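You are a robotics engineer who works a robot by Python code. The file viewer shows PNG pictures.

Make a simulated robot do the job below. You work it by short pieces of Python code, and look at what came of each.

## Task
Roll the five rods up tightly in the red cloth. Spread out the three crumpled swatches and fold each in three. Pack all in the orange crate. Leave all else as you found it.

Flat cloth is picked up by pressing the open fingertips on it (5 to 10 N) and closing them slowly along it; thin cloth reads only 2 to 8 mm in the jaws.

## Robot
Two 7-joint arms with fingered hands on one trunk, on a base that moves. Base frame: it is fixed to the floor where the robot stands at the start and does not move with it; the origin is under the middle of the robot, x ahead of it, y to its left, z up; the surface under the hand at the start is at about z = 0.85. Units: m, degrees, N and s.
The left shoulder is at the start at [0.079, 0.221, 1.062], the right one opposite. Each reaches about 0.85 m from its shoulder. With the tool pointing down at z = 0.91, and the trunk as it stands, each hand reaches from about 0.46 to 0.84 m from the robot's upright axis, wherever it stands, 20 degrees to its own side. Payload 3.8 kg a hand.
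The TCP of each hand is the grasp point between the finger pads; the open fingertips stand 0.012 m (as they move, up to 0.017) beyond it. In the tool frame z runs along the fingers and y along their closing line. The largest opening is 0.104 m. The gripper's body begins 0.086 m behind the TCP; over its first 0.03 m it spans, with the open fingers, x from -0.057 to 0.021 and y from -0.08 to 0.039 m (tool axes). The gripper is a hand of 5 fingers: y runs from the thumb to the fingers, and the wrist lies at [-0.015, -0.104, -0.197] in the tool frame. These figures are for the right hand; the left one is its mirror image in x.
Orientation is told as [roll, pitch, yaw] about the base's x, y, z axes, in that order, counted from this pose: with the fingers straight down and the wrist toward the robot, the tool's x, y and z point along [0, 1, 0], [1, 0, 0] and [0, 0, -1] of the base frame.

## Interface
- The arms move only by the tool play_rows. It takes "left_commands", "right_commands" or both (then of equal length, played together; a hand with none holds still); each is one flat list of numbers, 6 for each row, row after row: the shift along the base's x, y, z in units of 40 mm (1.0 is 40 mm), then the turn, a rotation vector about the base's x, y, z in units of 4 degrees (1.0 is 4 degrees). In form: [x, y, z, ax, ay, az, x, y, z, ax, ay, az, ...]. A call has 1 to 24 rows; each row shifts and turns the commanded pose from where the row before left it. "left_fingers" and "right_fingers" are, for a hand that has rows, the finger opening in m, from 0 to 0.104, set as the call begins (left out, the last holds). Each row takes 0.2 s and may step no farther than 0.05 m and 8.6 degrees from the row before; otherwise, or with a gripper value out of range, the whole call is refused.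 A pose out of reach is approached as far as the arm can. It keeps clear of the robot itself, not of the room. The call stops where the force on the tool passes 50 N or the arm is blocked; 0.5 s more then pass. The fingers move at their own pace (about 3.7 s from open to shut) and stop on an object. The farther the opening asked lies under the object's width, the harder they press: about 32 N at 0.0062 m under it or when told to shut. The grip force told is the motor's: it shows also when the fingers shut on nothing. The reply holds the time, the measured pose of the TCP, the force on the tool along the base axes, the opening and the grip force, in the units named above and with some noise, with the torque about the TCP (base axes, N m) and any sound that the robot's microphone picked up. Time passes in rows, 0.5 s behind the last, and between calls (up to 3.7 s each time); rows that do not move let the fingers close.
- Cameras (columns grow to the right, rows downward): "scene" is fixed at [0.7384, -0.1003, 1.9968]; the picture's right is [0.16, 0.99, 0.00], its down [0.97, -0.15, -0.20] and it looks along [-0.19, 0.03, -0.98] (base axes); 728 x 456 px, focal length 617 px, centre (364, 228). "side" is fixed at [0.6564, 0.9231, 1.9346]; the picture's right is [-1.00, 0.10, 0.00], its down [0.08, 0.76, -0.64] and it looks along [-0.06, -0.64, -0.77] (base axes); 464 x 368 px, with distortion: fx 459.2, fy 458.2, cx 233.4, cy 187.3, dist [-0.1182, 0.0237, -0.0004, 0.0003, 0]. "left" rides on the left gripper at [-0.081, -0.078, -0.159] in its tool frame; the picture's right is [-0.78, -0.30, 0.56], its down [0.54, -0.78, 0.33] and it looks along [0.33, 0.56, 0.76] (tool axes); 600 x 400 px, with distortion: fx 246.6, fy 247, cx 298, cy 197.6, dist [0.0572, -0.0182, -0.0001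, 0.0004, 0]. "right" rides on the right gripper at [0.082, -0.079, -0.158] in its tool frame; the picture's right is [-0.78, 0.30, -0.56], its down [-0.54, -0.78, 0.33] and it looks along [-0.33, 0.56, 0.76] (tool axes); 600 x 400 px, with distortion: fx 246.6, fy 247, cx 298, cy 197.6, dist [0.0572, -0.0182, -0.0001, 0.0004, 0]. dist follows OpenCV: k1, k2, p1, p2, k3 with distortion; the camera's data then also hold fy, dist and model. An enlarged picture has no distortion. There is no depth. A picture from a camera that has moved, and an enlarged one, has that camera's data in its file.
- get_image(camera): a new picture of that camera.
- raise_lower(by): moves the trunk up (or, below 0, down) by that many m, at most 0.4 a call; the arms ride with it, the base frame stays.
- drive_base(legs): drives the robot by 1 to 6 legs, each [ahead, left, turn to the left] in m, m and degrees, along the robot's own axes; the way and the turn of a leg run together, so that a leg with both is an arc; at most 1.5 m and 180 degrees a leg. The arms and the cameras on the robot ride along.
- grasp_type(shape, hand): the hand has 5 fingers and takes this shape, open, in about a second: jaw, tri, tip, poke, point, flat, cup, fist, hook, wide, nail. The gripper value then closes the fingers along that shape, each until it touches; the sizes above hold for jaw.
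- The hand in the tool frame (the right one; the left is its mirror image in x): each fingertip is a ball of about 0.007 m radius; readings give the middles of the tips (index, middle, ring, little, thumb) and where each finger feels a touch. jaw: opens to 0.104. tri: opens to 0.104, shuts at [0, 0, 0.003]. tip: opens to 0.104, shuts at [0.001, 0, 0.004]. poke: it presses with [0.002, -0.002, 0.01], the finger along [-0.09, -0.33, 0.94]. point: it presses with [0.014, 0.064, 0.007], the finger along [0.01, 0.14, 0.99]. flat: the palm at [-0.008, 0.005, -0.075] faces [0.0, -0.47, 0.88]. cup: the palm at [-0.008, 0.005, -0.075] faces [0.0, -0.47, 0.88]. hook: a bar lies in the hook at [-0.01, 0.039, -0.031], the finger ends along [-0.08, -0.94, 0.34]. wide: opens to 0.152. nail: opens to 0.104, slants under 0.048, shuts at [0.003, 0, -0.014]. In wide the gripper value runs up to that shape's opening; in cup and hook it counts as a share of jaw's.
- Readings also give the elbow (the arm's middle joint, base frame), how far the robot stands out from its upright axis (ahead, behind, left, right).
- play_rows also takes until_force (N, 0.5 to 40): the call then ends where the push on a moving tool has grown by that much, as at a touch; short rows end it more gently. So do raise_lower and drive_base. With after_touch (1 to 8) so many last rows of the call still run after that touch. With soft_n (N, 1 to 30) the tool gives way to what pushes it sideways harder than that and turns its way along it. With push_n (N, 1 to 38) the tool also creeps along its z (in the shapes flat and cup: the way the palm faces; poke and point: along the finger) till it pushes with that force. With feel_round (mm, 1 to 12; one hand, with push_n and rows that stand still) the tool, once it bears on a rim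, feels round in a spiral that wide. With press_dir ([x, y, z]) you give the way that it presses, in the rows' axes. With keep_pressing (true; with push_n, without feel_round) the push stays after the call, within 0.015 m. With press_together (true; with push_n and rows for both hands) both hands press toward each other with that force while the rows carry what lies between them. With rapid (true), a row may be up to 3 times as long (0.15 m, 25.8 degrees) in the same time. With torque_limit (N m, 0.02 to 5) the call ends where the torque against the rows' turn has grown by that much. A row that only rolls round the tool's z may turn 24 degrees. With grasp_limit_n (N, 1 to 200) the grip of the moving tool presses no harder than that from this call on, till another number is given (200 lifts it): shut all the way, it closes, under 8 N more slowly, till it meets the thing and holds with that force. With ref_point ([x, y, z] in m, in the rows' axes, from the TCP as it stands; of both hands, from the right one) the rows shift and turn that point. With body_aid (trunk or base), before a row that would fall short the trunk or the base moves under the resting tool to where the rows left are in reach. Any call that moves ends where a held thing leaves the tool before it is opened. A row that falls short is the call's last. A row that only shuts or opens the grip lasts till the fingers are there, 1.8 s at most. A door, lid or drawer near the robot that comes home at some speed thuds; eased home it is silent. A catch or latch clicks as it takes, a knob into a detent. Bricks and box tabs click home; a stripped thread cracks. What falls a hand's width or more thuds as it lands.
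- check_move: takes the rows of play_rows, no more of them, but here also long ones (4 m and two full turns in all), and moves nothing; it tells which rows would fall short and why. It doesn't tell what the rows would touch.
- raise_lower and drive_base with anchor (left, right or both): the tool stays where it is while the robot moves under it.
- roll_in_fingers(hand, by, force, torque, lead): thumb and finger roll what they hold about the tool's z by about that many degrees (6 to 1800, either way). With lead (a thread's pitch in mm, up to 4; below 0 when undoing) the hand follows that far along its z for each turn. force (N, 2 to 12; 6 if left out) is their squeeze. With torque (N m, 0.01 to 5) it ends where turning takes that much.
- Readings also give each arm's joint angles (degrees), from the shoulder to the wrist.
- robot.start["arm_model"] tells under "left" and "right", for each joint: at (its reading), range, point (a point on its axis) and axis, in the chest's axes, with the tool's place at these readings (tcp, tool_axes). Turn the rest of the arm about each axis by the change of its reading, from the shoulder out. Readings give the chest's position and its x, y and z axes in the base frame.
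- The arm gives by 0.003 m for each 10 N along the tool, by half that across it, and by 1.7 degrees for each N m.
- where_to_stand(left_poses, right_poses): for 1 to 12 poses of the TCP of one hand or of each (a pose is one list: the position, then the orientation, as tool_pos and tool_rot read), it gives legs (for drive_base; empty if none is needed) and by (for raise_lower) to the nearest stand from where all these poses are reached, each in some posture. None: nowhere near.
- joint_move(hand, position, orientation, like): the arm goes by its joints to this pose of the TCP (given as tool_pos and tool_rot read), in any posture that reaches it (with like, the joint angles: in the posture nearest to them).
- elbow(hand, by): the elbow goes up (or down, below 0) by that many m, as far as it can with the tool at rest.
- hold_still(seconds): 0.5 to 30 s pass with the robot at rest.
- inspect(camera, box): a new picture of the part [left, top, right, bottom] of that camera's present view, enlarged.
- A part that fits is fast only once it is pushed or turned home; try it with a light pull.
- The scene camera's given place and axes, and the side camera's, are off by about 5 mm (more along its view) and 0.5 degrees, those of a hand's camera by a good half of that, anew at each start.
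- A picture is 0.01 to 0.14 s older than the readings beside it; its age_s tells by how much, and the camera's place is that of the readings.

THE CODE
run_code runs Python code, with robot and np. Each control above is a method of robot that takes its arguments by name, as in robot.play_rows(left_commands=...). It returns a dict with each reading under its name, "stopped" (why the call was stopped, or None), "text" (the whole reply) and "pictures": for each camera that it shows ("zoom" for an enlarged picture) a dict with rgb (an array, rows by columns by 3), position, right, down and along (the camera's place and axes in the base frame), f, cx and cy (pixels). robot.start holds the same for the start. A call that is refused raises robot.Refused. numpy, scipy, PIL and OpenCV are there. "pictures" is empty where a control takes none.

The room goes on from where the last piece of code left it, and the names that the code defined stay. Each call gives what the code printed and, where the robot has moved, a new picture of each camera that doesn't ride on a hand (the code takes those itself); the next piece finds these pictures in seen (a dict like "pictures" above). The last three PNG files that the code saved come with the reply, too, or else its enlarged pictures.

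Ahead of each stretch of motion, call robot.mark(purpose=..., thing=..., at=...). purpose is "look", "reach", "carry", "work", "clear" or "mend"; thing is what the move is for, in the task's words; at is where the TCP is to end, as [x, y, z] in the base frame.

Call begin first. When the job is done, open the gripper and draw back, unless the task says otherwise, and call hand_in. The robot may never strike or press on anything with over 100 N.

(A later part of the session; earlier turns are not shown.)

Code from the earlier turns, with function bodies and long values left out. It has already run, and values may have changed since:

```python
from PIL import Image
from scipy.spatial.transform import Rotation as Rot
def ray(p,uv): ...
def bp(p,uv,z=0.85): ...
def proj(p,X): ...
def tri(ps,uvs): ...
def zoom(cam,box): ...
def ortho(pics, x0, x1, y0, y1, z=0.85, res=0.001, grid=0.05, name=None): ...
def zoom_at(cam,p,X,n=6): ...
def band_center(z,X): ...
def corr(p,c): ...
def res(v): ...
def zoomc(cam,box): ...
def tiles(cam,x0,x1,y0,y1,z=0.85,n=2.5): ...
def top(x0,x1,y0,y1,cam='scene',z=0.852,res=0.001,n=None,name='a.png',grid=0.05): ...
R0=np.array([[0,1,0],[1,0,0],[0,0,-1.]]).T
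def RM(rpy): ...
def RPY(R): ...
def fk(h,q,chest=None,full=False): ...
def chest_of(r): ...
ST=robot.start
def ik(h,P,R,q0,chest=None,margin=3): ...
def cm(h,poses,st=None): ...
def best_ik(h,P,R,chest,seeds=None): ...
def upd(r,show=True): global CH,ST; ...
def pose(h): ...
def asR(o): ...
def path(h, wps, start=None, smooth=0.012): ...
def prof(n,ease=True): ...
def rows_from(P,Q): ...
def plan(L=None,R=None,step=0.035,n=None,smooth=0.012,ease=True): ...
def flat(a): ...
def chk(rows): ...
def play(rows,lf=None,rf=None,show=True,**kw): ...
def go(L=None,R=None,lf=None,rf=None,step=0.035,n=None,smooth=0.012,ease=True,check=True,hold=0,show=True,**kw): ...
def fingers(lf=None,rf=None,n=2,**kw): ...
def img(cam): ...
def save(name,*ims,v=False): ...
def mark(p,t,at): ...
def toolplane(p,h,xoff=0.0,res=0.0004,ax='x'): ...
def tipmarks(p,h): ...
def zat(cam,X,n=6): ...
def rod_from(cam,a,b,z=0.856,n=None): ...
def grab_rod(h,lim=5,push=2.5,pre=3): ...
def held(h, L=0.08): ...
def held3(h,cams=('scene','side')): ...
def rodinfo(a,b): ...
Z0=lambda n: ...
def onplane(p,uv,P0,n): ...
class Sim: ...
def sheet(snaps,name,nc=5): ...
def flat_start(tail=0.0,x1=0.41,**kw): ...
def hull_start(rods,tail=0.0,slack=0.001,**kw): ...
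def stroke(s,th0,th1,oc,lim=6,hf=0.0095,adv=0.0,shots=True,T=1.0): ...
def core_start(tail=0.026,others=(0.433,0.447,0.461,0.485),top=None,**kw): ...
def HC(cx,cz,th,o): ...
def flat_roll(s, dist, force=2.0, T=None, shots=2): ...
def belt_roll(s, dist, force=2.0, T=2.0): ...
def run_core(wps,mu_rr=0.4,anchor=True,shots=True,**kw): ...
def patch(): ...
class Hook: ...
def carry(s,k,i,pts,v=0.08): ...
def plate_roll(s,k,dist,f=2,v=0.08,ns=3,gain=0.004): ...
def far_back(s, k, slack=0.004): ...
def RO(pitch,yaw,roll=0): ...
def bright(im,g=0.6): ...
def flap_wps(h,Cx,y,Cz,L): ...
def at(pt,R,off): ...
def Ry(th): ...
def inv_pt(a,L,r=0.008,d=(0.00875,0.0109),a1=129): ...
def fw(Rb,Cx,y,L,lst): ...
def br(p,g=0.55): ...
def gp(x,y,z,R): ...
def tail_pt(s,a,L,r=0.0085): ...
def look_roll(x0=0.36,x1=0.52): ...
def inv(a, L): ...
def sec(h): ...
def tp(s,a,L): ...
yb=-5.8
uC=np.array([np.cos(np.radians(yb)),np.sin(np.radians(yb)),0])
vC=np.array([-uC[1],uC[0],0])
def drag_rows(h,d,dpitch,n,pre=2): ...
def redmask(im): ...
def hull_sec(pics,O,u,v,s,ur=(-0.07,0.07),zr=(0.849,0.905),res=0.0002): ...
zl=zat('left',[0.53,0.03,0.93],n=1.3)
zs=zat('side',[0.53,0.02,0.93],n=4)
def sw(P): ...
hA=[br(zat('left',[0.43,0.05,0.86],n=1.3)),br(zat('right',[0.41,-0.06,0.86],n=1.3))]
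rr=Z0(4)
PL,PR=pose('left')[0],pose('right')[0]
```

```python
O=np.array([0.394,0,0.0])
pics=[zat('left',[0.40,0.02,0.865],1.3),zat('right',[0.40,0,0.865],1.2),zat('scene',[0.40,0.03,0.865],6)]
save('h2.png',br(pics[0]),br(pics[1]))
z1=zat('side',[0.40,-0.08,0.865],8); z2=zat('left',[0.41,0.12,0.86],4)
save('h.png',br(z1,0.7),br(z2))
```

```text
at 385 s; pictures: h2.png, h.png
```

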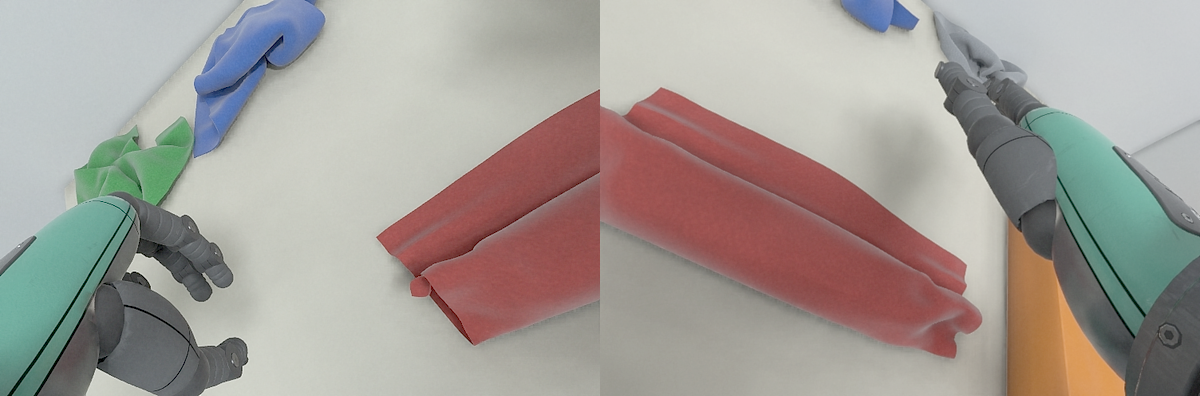

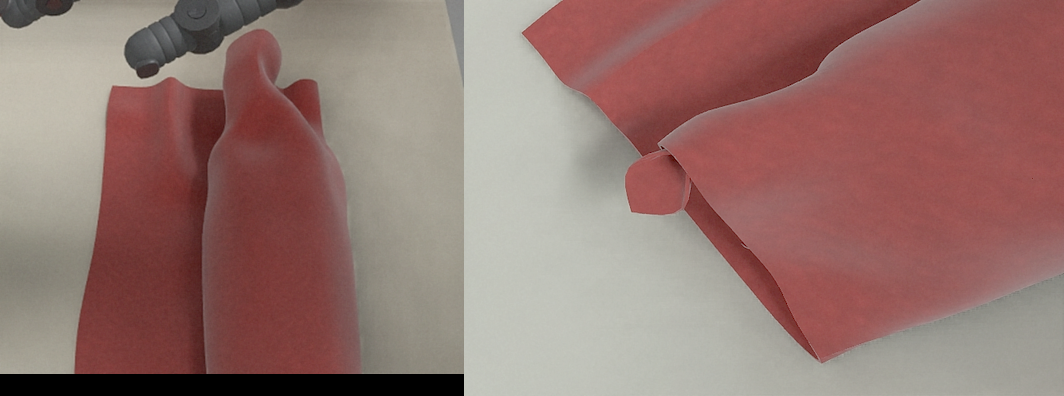

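```python
def secline(p,uv):
    d=ray(p,uv)[0]; c=p['position']; out=[]
    for z in (0.86,0.87,0.88):
        X=c+d*(z-c[2])/d[2]; out.append((round(float((X-O)@uC)*1e3,1),round(float((X-O)@vC)*1e3)))
    return out
for uv in [(50,132),(130,170),(200,198),(270,232),(310,258)]: print('R top',secline(pics[1],uv))
for uv in [(490,235),(540,204),(590,177)]: print('L top',secline(pics[0],uv))
for uv in [(20,222),(120,270),(220,320),(280,343)]: print('R rear',secline(pics[1],uv))
for uv in [(510,330),(550,315),(595,294)]: print('L rear',secline(pics[0],uv))
top(0.34,0.49,-0.19,0.17,cam='scene',z=0.857,res=0.0003,name='t0.png',grid=None)
im=np.array(Image.open('t0.png')).astype(float); Image.fromarray(np.clip((im[...,0]-60)*2.2,0,255).astype(np.uint8)).save('t0.png')
```

```text
R top [(25.4, 121), (20.5, 117), (15.6, 112)]
R top [(26.9, 71), (21.9, 69), (17.0, 67)]
R top [(32.2, 23), (27.0, 23), (21.9, 23)]
R top [(33.9, -39), (28.6, -36), (23.3, -33)]
R top [(29.4, -81), (24.4, -77), (19.3, -72)]
L top [(25.3, 86), (22.5, 89), (19.6, 92)]
L top [(27.8, 56), (24.9, 60), (21.9, 64)]
L top [(28.1, 30), (25.1, 35), (22.2, 40)]
R rear [(-28.4, 93), (-31.0, 90), (-33.6, 87)]
R rear [(-32.3, 37), (-34.7, 37), (-37.1, 36)]
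R rear [(-38.0, -31), (-40.2, -29), (-42.3, -26)]
R rear [(-38.1, -78), (-40.2, -73), (-42.4, -69)]
L rear [(-26.5, 113), (-27.3, 115), (-28.1, 117)]
L rear [(-27.4, 94), (-28.1, 96), (-28.8, 99)]
L rear [(-26.5, 72), (-27.3, 76), (-28.1, 79)]
at 385 s; pictures: t0.png
```

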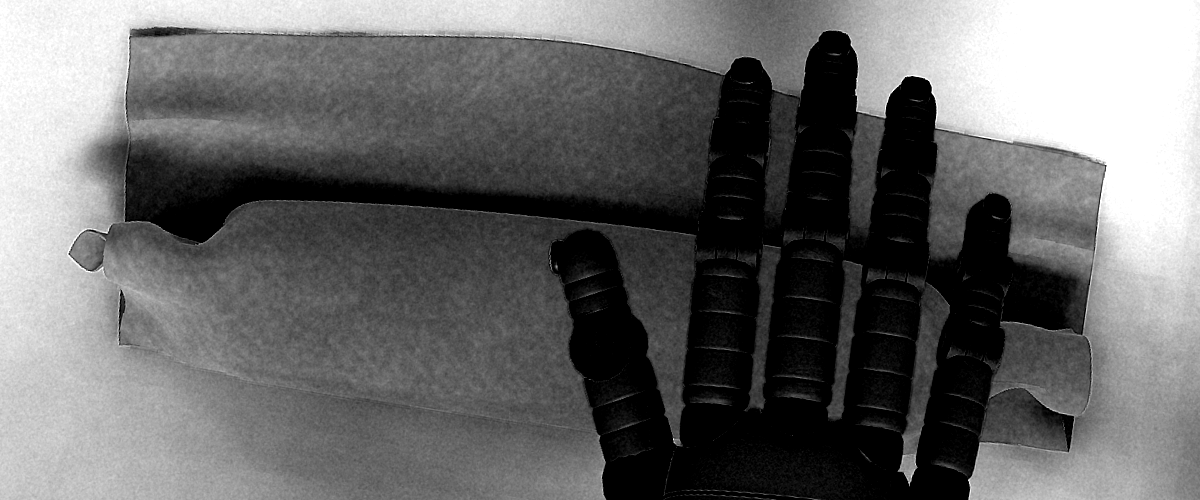

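```python
RF=RO(-27,yb); tipo=[-0.011,0.099,-0.0123]
T0=O+uC*0.012+vC*(-0.002)+[0,0,0.884]; T1=T0+uC*0.17+[0,0,-0.012]
w=[at(T0+[0,0,0.03],RF,tipo),at(T0,RF,tipo),at(T1,RF,tipo)]
print([x[0] for x in w])
print(chk(plan(R=w)))
def rpy(R): return Rot.from_matrix(R@R0.T).as_euler('xyz',degrees=True)
r=robot.where_to_stand(right_poses=[list(map(float,np.r_[p,rpy(R)])) for p,R in w]); print(r['text'])
```

```text
[array([0.3246, 0.0161, 0.8581]), array([0.3246, 0.0161, 0.8281]), array([ 0.4938, -0.0011,  0.8161])]
every row is in reach
legs: []
by: 0.0
at 385 s; pictures: scene, side
```

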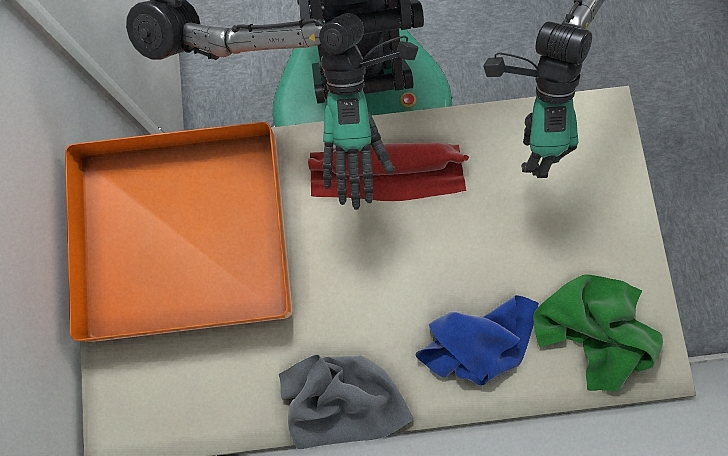

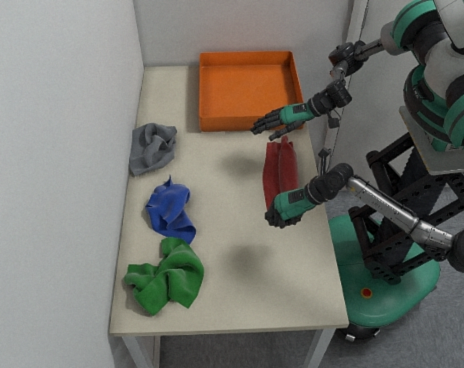

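```python
mark('reach','roll of red cloth',w[1][0])
r=go(R=[at(T0+[0.02,-0.01,0.035],RO(-23,yb),tipo),at(T0+[0,0,0.008],RF,tipo)],step=0.028,smooth=0.01,show=False)
print(ST['right_force'],ST['right_elbow'])
r=go(R=[at(T0+[0,0,-0.010],RF,tipo)],n=6,ease=False,until_force=1.6,check=False)
P,R=pose('right'); print('tip',P+R@np.array(tipo))
look_roll(0.33,0.53)
save('h.png',br(zat('left',[0.40,0.02,0.87],n=1.6)),br(zat('side',[0.40,0.0,0.88],n=5),0.7))
```

```text
[-1.6, -1.5, 0.1] [0.1048, -0.3069, 0.981]
t=388.6 stopped=None base [-0.0377, -0.0007, 0.0]
  l [0.4496, 0.2351, 0.9494] [0.2, -0.1, -5.9] F [0.1, 0.0, 0.2] open 0.0309 grip 0.0 elb [0.09 0.47 1.12]
  r [0.3241, 0.0154, 0.8176] [0.1, -27.0, -5.9] F [-1.6, -1.3, 1.1] open 0.0 grip 0.0 elb [ 0.1  -0.31  0.98]
  > right joints allow a turn about the tool's z of: [80.0, -130.0]
tip [ 0.4052 -0.0041  0.8735]
at 389 s; pictures: scene, side, t0.png, t1.png, h.png
```

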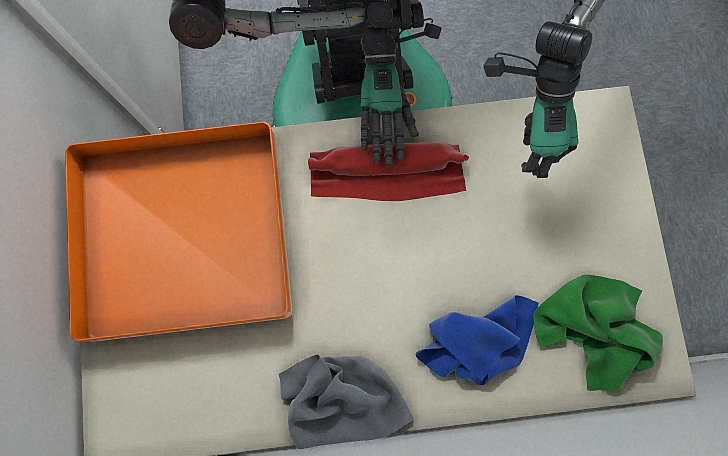

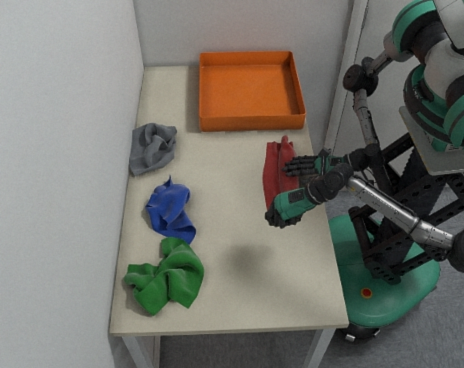

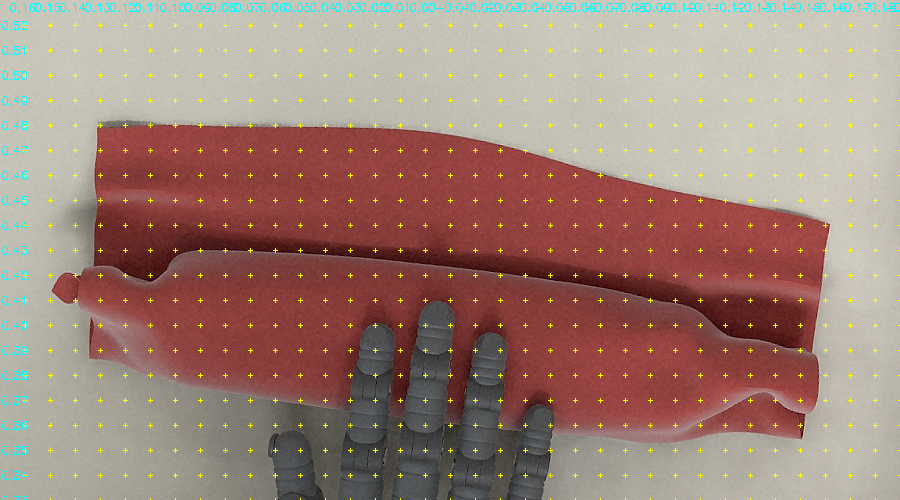

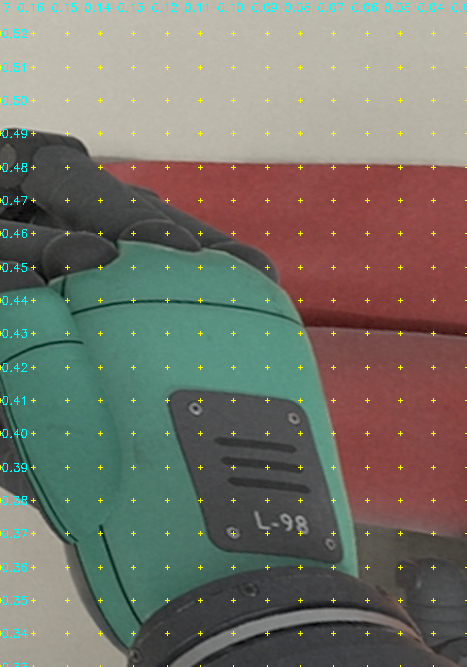

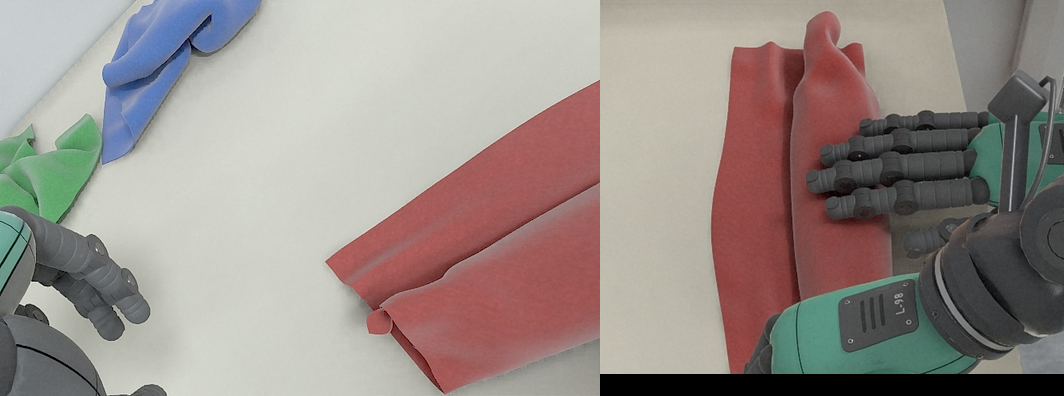

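```python
print(ST['text'])
P,R=pose('right')
for t in ST['right_fingertips']: print(P+R@np.array(t))
save('h.png',br(zat('left',[0.39,-0.01,0.87],n=3)),br(zat('right',[0.40,0.02,0.865],n=1.6)))
```

```text
clock: 388.6
left_tool_pos: [0.4496, 0.2351, 0.9494]
left_tool_rot: [0.2, -0.1, -5.9]
left_force: [0.1, 0.0, 0.2]
left_torque: [0.01, 0.02, 0.0]
left_opening: 0.0309
left_grasp_force: 0.0
left_shape: tri
left_fingertips: [[-0.0084, 0.0215, 0.0038], [0.0088, 0.0217, 0.0038], [0.0251, -0.0068, -0.0551], [0.0372, -0.0078, -0.0621], [0.0006, -0.0228, 0.0031]]
left_joint angles: [38.7, 61.2, -42.9, 117.0, 43.8, -68.2, 41.3]
left_elbow: [0.093, 0.4669, 1.118]
right_tool_pos: [0.3241, 0.0154, 0.8176]
right_tool_rot: [0.1, -27.0, -5.9]
right_force: [-1.6, -1.3, 1.1]
right_torque: [0.11, -0.19, 0.14]
right_opening: 0.0
right_grasp_force: 0.0
right_shape: flat
right_fingertips: [[0.0126, 0.0969, -0.0251], [-0.0106, 0.1059, -0.0202], [-0.0332, 0.0982, -0.0242], [-0.0551, 0.0764, -0.036], [0.0399, 0.0574, -0.0466]]
right_joint angles: [27.2, 22.6, -85.6, 109.6, -38.5, -90.4, 91.4]
right_elbow: [0.0998, -0.306, 0.979]
right joints allow a turn about the tool's z of: [80.0, -130.0]
trunk travel left (down, up): [-0.308, 0.148]
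robot x, y, heading: [-0.0377, -0.0007, 0.0]
stands out: [0.56, 0.35, 0.55, 0.36]
chest position: [-0.0555, 0.0001, 1.237]
chest axes: [[0.9982, 0.0014, -0.0594], [-0.0014, 1.0, -0.0001], [0.0594, 0.0002, 0.9982]]
[0.3999 0.0202 0.884 ]
[ 0.4078 -0.0039  0.8837]
[ 0.3968 -0.0255  0.8837]
[ 0.3699 -0.0448  0.8843]
[0.358  0.0519 0.8852]
at 389 s; pictures: h.png
```

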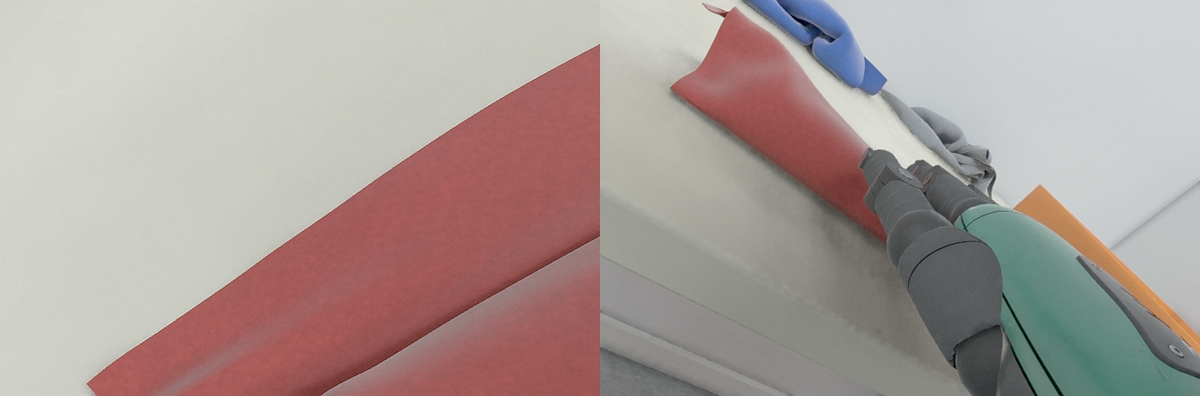

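```python
tipo=[-0.0106,0.1059,-0.0202]
P,R=pose('right'); Tc=P+R@np.array(tipo)
RF2=RO(-23.5,yb)
w=[at(Tc+uC*0.08+[0,0,-0.007],RF2,tipo)]
mark('work','roll of red cloth',w[0][0])
rows=plan(R=w,n=22,ease=False,smooth=0)['right']
r=play({'right':np.vstack([Z0(2),rows])},push_n=2.5)
P,R=pose('right'); print('tip',P+R@np.array(tipo))
look_roll(0.35,0.55)
save('h.png',br(zat('left',[0.43,0.06,0.87],n=1.6)),br(zat('side',[0.44,0.0,0.88],n=4),0.7))
```

```text
t=393.9 stopped=None base [-0.0377, -0.0008, 0.0]
  l [0.4494, 0.2351, 0.9495] [0.2, -0.1, -5.9] F [-0.1, 0.0, 0.1] open 0.0309 grip 0.1 elb [0.09 0.47 1.12]
  r [0.3991, 0.0065, 0.8161] [-0.2, -23.6, -5.9] F [-2.0, -1.0, 1.8] open 0.0 grip 0.0 elb [ 0.12 -0.3   0.99]
  > right joints allow a turn about the tool's z of: [80.0, -100.0]
tip [ 0.4865 -0.0131  0.877 ]
at 394 s; pictures: scene, side, t0.png, t1.png, h.png
```

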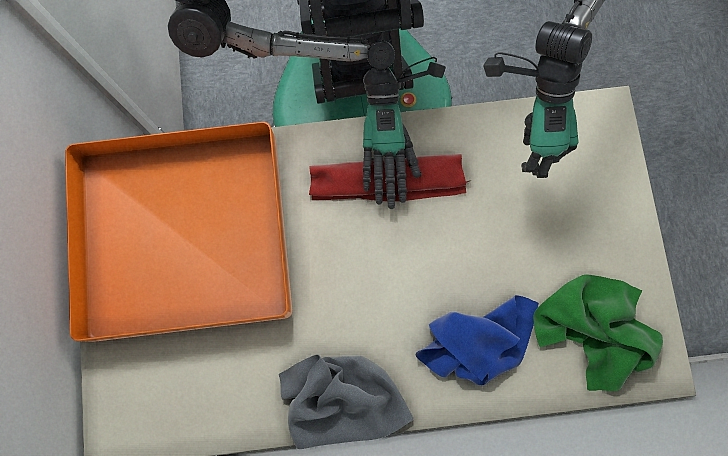

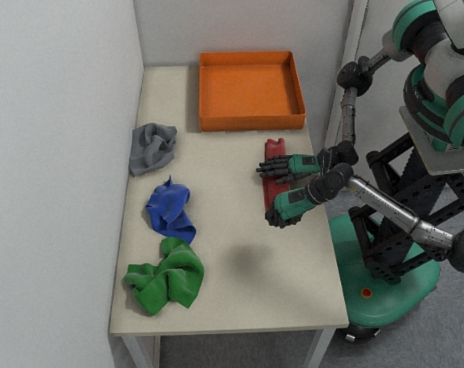

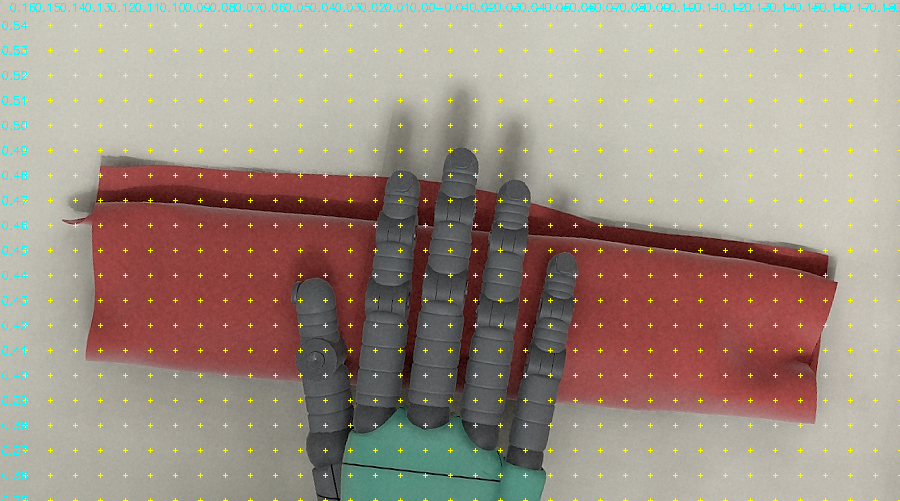

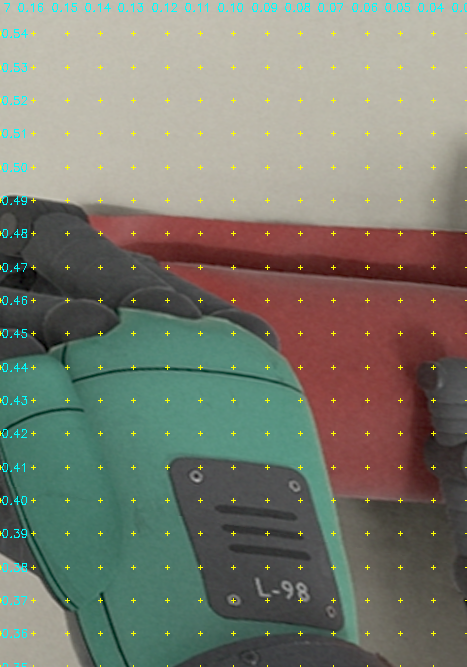

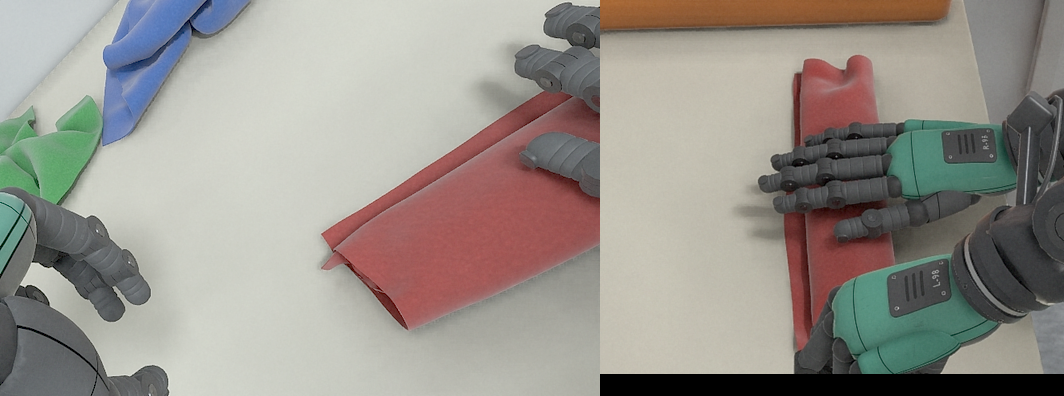

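```python
P,R=pose('right'); Tc=P+R@np.array(tipo)
w=[at(Tc-uC*0.104+[0,0,0.008],RO(-26.5,yb),tipo)]
print(chk(plan(R=w)))
mark('mend','roll of red cloth',w[0][0])
rows=plan(R=w,n=20,ease=False,smooth=0)['right']
r=play({'right':rows},push_n=2.3)
P,R=pose('right'); print('tip',P+R@np.array(tipo))
look_roll(0.31,0.51)
save('h.png',br(zat('left',[0.40,0.06,0.87],n=1.4)),br(zat('right',[0.38,0.04,0.865],n=1.6)))
```

```text
every row is in reach
t=398.2 stopped=None base [-0.0377, -0.0007, 0.0]
  l [0.4494, 0.2352, 0.9495] [0.2, -0.1, -5.9] F [0.0, 0.1, 0.3] open 0.0309 grip 0.0 elb [0.09 0.47 1.12]
  r [0.2989, 0.0165, 0.8182] [0.0, -26.7, -5.6] F [-1.1, -0.7, 2.2] open 0.0 grip 0.0 elb [ 0.08 -0.31  0.97]
  > right joints allow a turn about the tool's z of: [70.0, -320.0]
tip [ 0.383  -0.0024  0.8838]
at 399 s; pictures: scene, side, t0.png, t1.png, h.png
```

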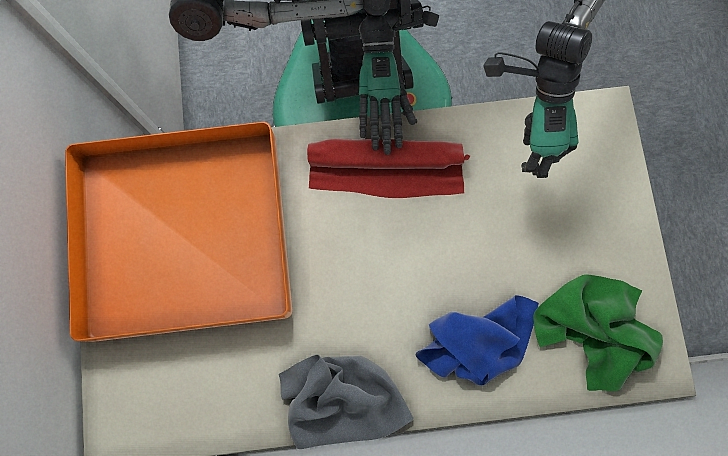

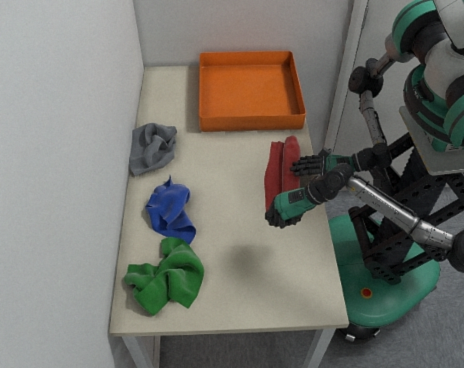

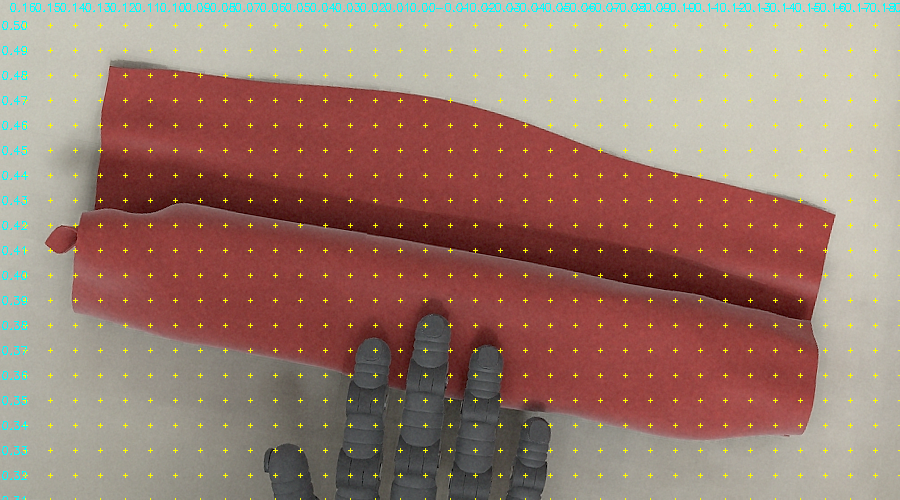

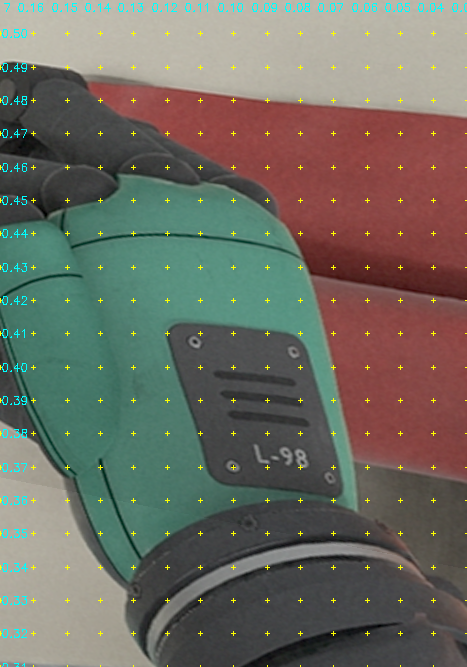

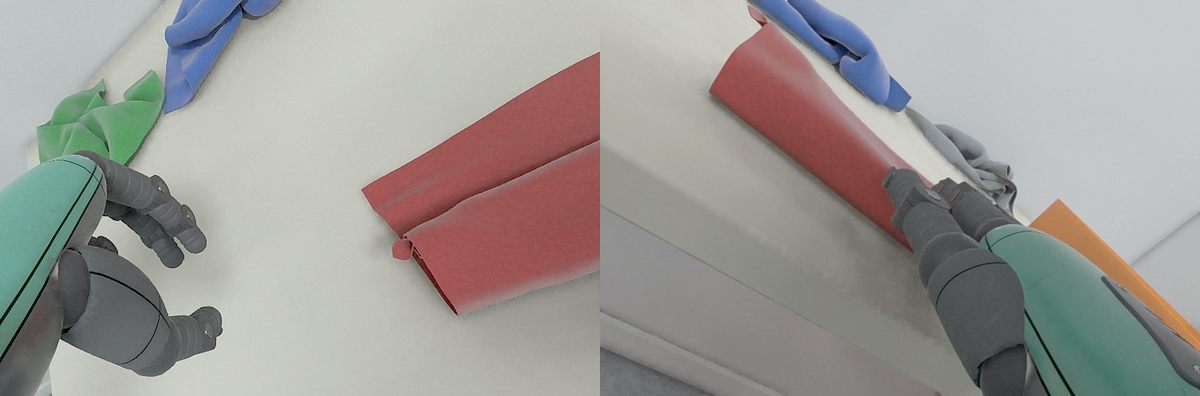

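```python
yd=-10.3; uD=np.array([np.cos(np.radians(yd)),np.sin(np.radians(yd)),0]); vD=np.array([-uD[1],uD[0],0])
F0=np.array([0.4125,0.0,0.0])      # front of the bundle at its middle
offF=[0,0.059,0.0035]
RS=RO(5,yd); RP=Rot.from_rotvec(vD*np.radians(9)).as_matrix()@RO(0.6,yd-90)
PP=F0+uD*0.039+vD*0.0
mark('mend','roll of red cloth',at(F0+uD*0.0095+[0,0,0.86],RS,offF)[0])
P,R=pose('right')
r=go(R=[(P+[0.004,0,0.035],None),([0.355,0.008,0.915],RO(-8,yd))],L=[([0.475,0.19,0.95],RO(0,-60))],lf=0.104,step=0.035,smooth=0.012,show=False)
upd(robot.grasp_type(shape='tri',hand='right'),False)
wr=[at(F0+uD*0.0095+[0,0,0.905],RS,offF),at(F0+uD*0.0095+[0,0,0.885],RS,offF)]
wl=[(PP+[0.02,0.06,0.935],RO(0,-92)),(PP+[0.004,0,0.905],RP),(PP+[0,0,0.885],RP)]
print(chk(plan(L=wl+[(PP+[0,0,0.861],RP)],R=wr+[at(F0+uD*0.0095+[0,0,0.86],RS,offF)])))
r=go(L=wl,R=wr,step=0.028,smooth=0.01)
print(ST['left_fingertips'],ST['right_fingertips'])
look_roll(0.31,0.51)
save('h.png',br(zat('left',[0.43,0.0,0.87],n=1.2)),br(zat('side',[0.42,0.0,0.90],n=4),0.7))
```

```text
every row is in reach
t=406.0 stopped=None base [-0.0377, -0.0007, 0.0]
  l [0.4513, -0.007, 0.8843] [-9.0, 0.6, -100.6] F [0.2, -0.2, -0.3] open 0.098 grip 0.0 elb [0.24 0.26 1.09]
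  r [0.3646, 0.0085, 0.8936] [0.3, 4.7, -10.3] F [0.1, -0.5, -0.1] open 0.0994 grip 0.1 elb [ 0.13 -0.26  0.98]
  > left joints allow a turn about the tool's z of: [30.0, -120.0]
  > right joints allow a turn about the tool's z of: [20.0, -170.0]
[[-0.0086, 0.0559, 0.0048], [0.0076, 0.0584, 0.0041], [0.0251, -0.0068, -0.0551], [0.0372, -0.0078, -0.0621], [-0.0002, -0.0598, 0.0009]] [[0.0095, 0.0577, 0.003], [-0.009, 0.0594, 0.0034], [-0.0251, -0.0067, -0.0554], [-0.0353, -0.008, -0.061], [-0.0001, -0.0608, 0.0021]]
at 411 s; pictures: scene, side, t0.png, t1.png, h.png
```

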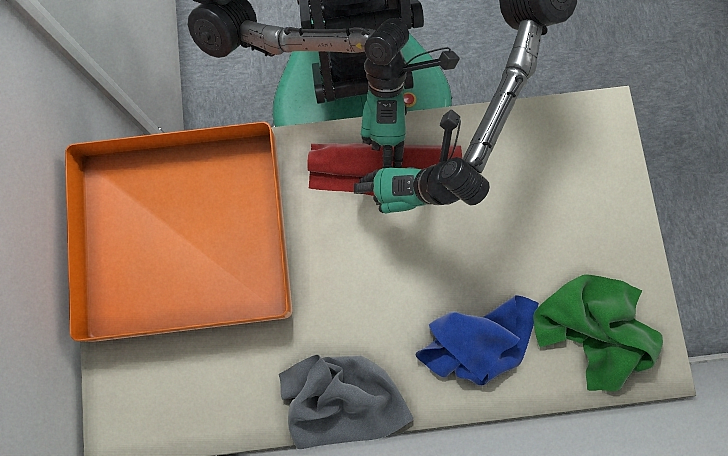

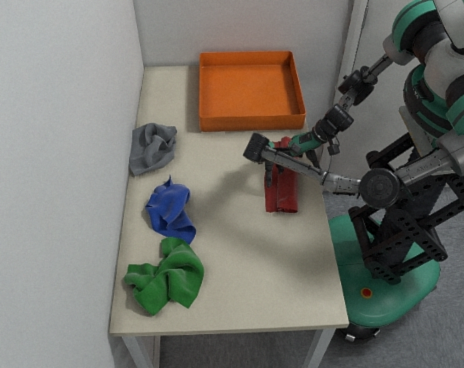

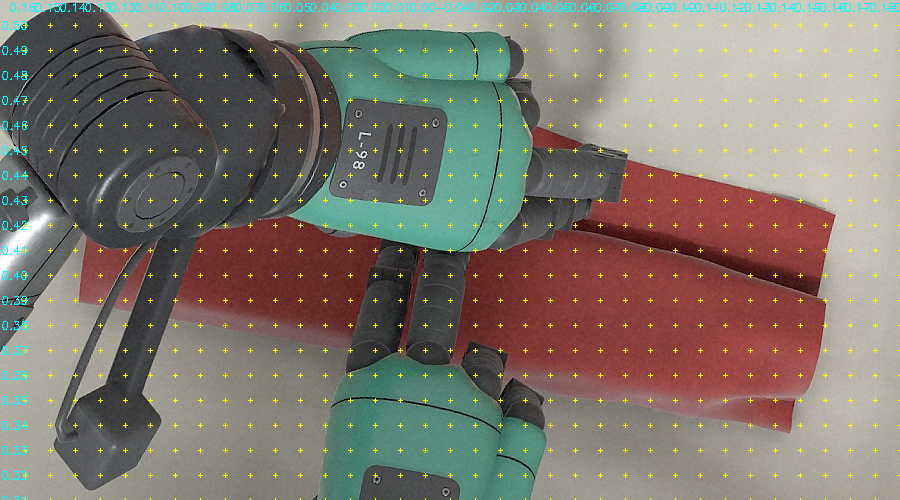

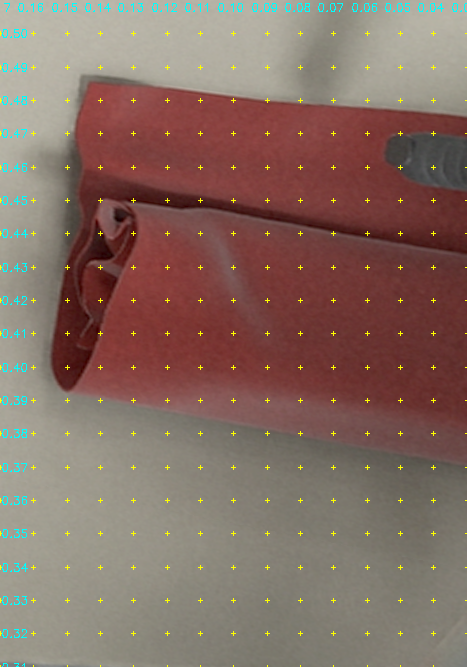

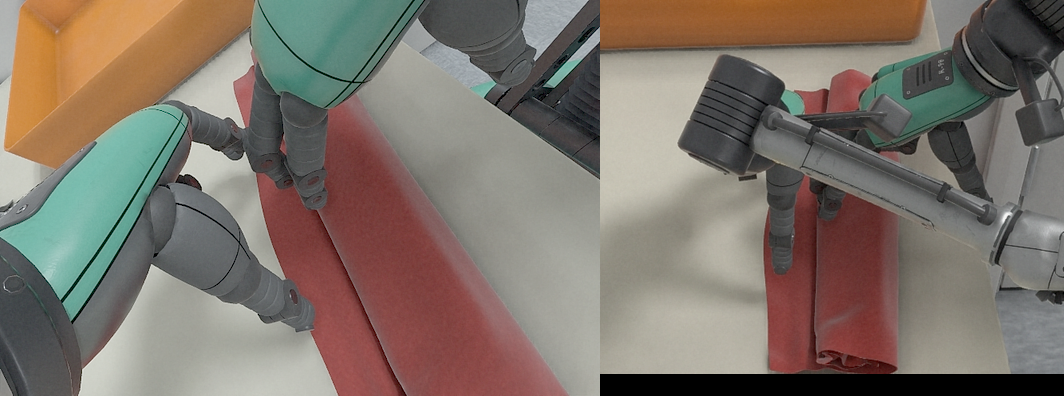

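```python
F0=np.array([0.4275,0.0,0.0])
RS=RO(1.8,yd); RP=Rot.from_rotvec(vD*np.radians(18)).as_matrix()@RO(-0.6,-102.5)
PP=np.array([0.4485,-0.006,0.0])
wl=[(PP+[0,0,0.875],RP),(PP+[0,0,0.8645],RP)]
wr=[at(F0+uD*0.0085+[0,0,0.884],RS,offF),at(F0+uD*0.0085+[0,0,0.8605],RS,offF)]
print(chk(plan(L=wl,R=wr)))
r=go(L=wl,R=wr,n=8,smooth=0.005,until_force=5)
look_roll(0.31,0.51)
save('h.png',br(zat('left',[0.43,0.0,0.87],n=1.4)),br(zat('right',[0.42,0.0,0.87],n=1.2)))
```

```text
every row is in reach
t=415.5 stopped=None base [-0.0377, -0.0007, 0.0]
  l [0.4487, -0.0061, 0.8651] [-17.8, -1.3, -102.0] F [-0.4, -0.4, 0.1] open 0.098 grip 0.1 elb [0.25 0.22 1.1 ]
  r [0.378, 0.0095, 0.8656] [-0.2, 2.0, -10.3] F [0.3, -0.6, -0.4] open 0.0994 grip 0.1 elb [ 0.13 -0.27  0.98]
  > left joints allow a turn about the tool's z of: [0.0, -170.0]
  > right joints allow a turn about the tool's z of: [40.0, -180.0]
at 421 s; pictures: scene, side, t0.png, t1.png, h.png
```

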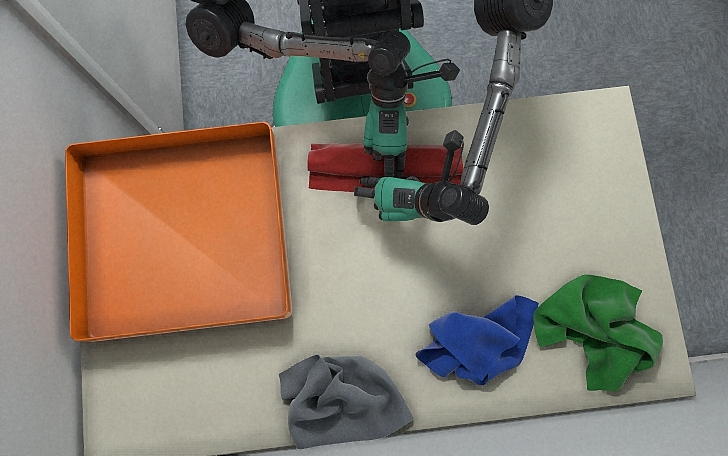

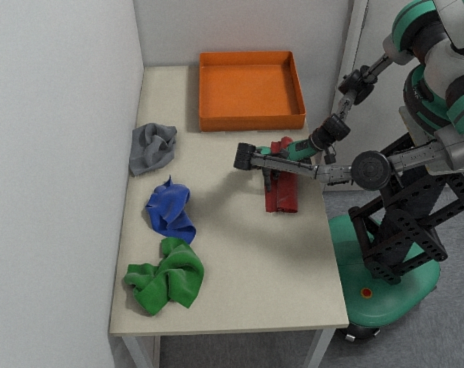

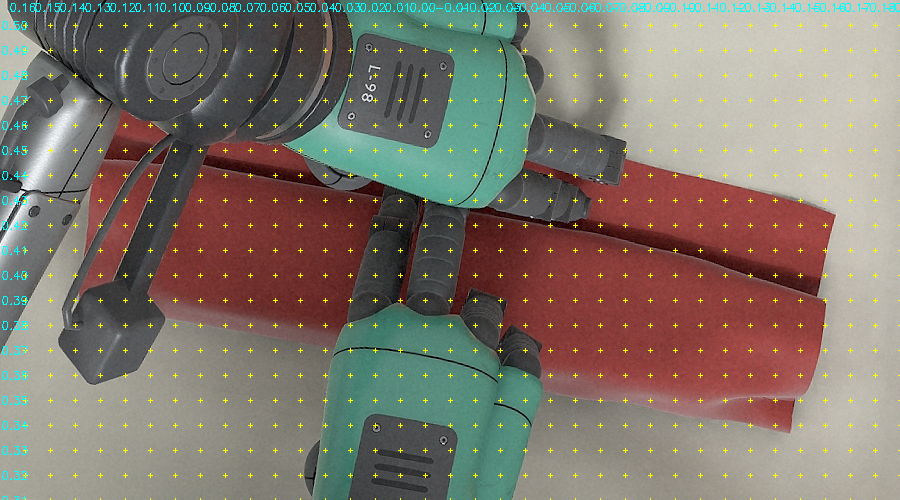

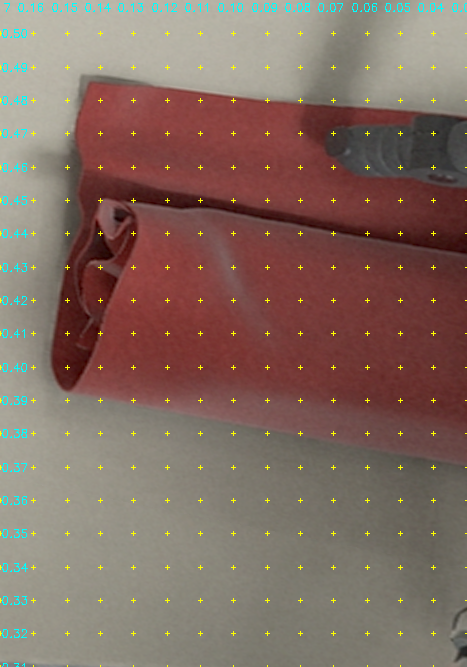

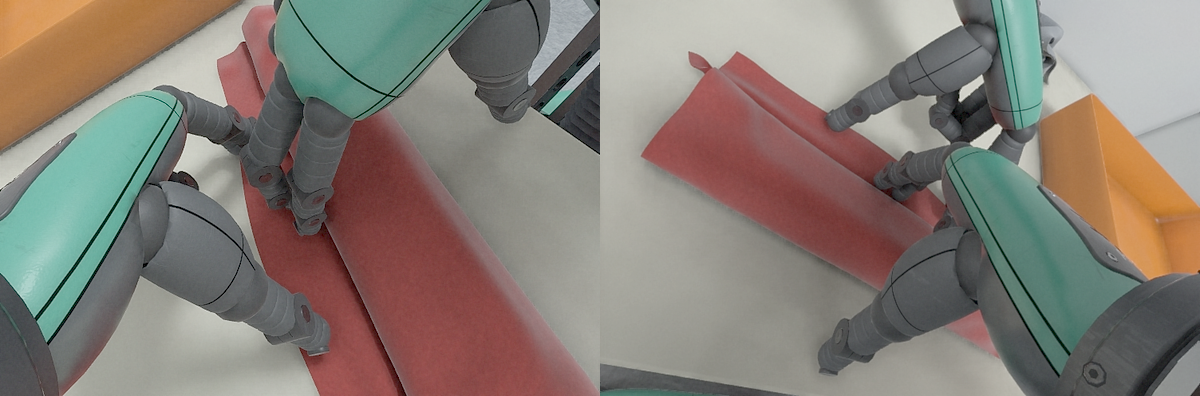

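```python
mark('work','free end of the red cloth',pose('left')[0]+uD*0.025)
rl=Z0(13); rl[5:,:3]=uD*0.003/0.04; rl[0,2]=-0.002/0.04
r=play({'left':rl},push_n=8,press_dir=[0,0,-1])
look_roll(0.31,0.53)
save('h.png',br(zat('left',[0.43,0.0,0.87],n=1.4)),br(zat('right',[0.42,0.0,0.87],n=1.2)))
```

```text
t=424.5 stopped=None base [-0.0377, -0.0008, 0.0]
  l [0.4618, -0.0099, 0.8608] [-17.8, -2.2, -102.2] F [-2.0, -1.4, 6.7] open 0.0973 grip 0.0 elb [0.26 0.16 1.14]
  r [0.3774, 0.0096, 0.8664] [-0.1, 1.9, -10.3] F [0.3, -0.3, -0.5] open 0.0994 grip 0.0 elb [ 0.13 -0.27  0.98]
  > left_touch: [-, [0.0135, 0.0636, 0.0114], -, -, -]
  > left hand out of reach, approached as far as the arm can: row 11 (row 11: the arm is stretched; short by 0.003 m and 0.0 degrees)
  > left joints allow a turn about the tool's z of: [0.0, 0.0]
at 430 s; pictures: scene, side, t0.png, t1.png, h.png
```

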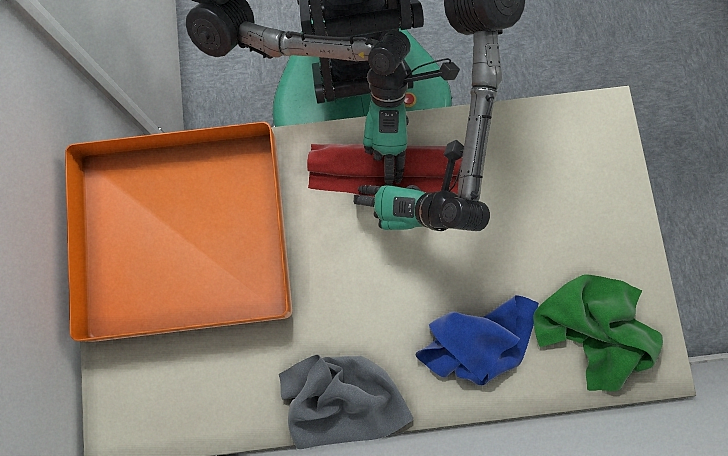

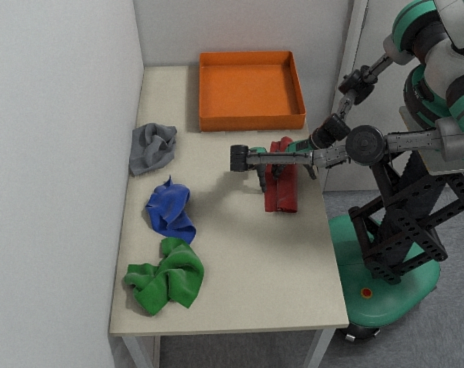

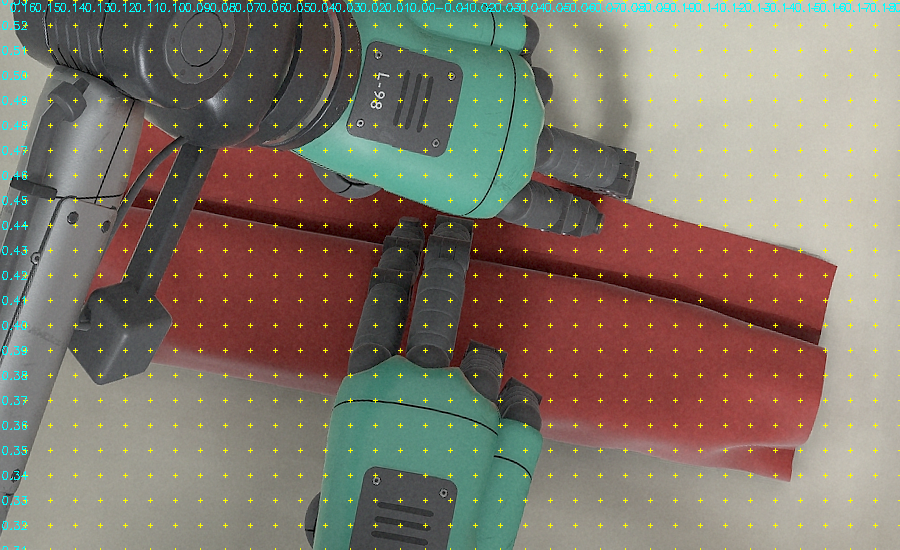

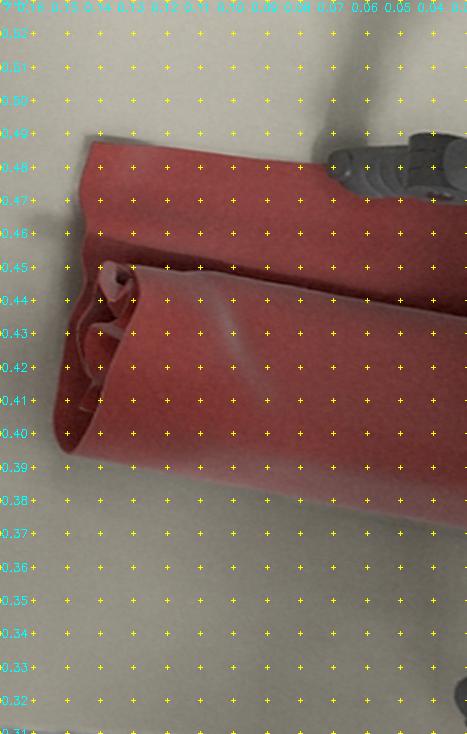

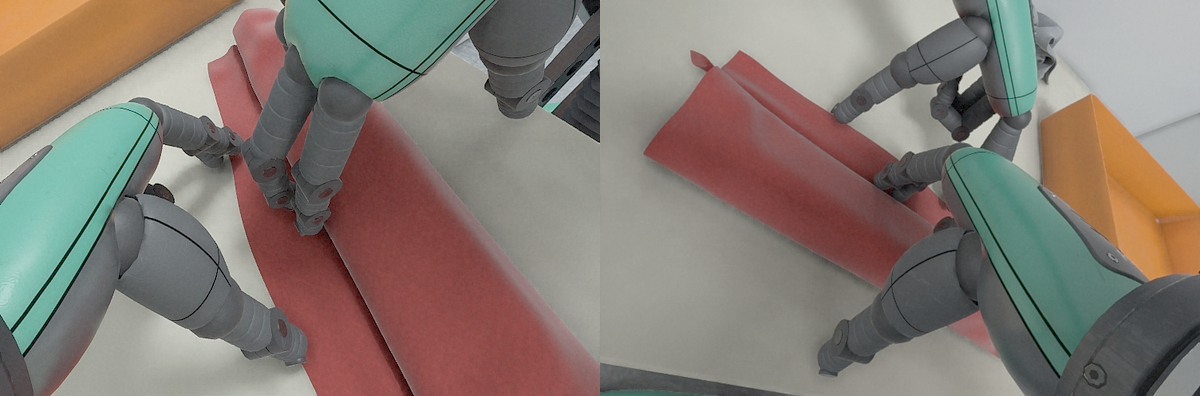

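```python
P,R=pose('left'); print(ST['left_force'],ST['left_torque'],ST['left_fingertips'])
print(P+R@np.array([0.0135,0.0636,0.0114]), [ (P+R@np.array(t)).round(4) for t in ST['left_fingertips']])
F=np.array(ST['left_force']); T=np.array(ST['left_torque']); print('cop y',T[0]/F[2],'cop x',-T[1]/F[2])
pl=zat('left',[0.45,0.0,0.85],n=1.4); ortho([pl],0.39,0.51,-0.12,0.12,0.850,0.0003,0.01,'t0.png')
Image.fromarray(br(np.array(Image.open('t0.png')),0.6)).save('t0.png')
```

```text
[-2.0, -1.4, 6.7] [-0.42, 0.1, -0.17] [[-0.0086, 0.0559, 0.0048], [0.0092, 0.061, 0.0046], [0.0251, -0.0068, -0.0551], [0.0372, -0.0078, -0.0621], [0.0011, -0.0596, 0.0009]]
[ 0.4574 -0.0746  0.8483] [array([ 0.4405, -0.0625,  0.861 ]), array([ 0.456 , -0.0713,  0.856 ]), array([ 0.5034, -0.0102,  0.9053]), array([ 0.517 , -0.012 ,  0.9082]), array([0.4751, 0.0481, 0.8573])]
cop y -0.0626865671641791 cop x -0.014925373134328358
at 433 s; pictures: t0.png
```

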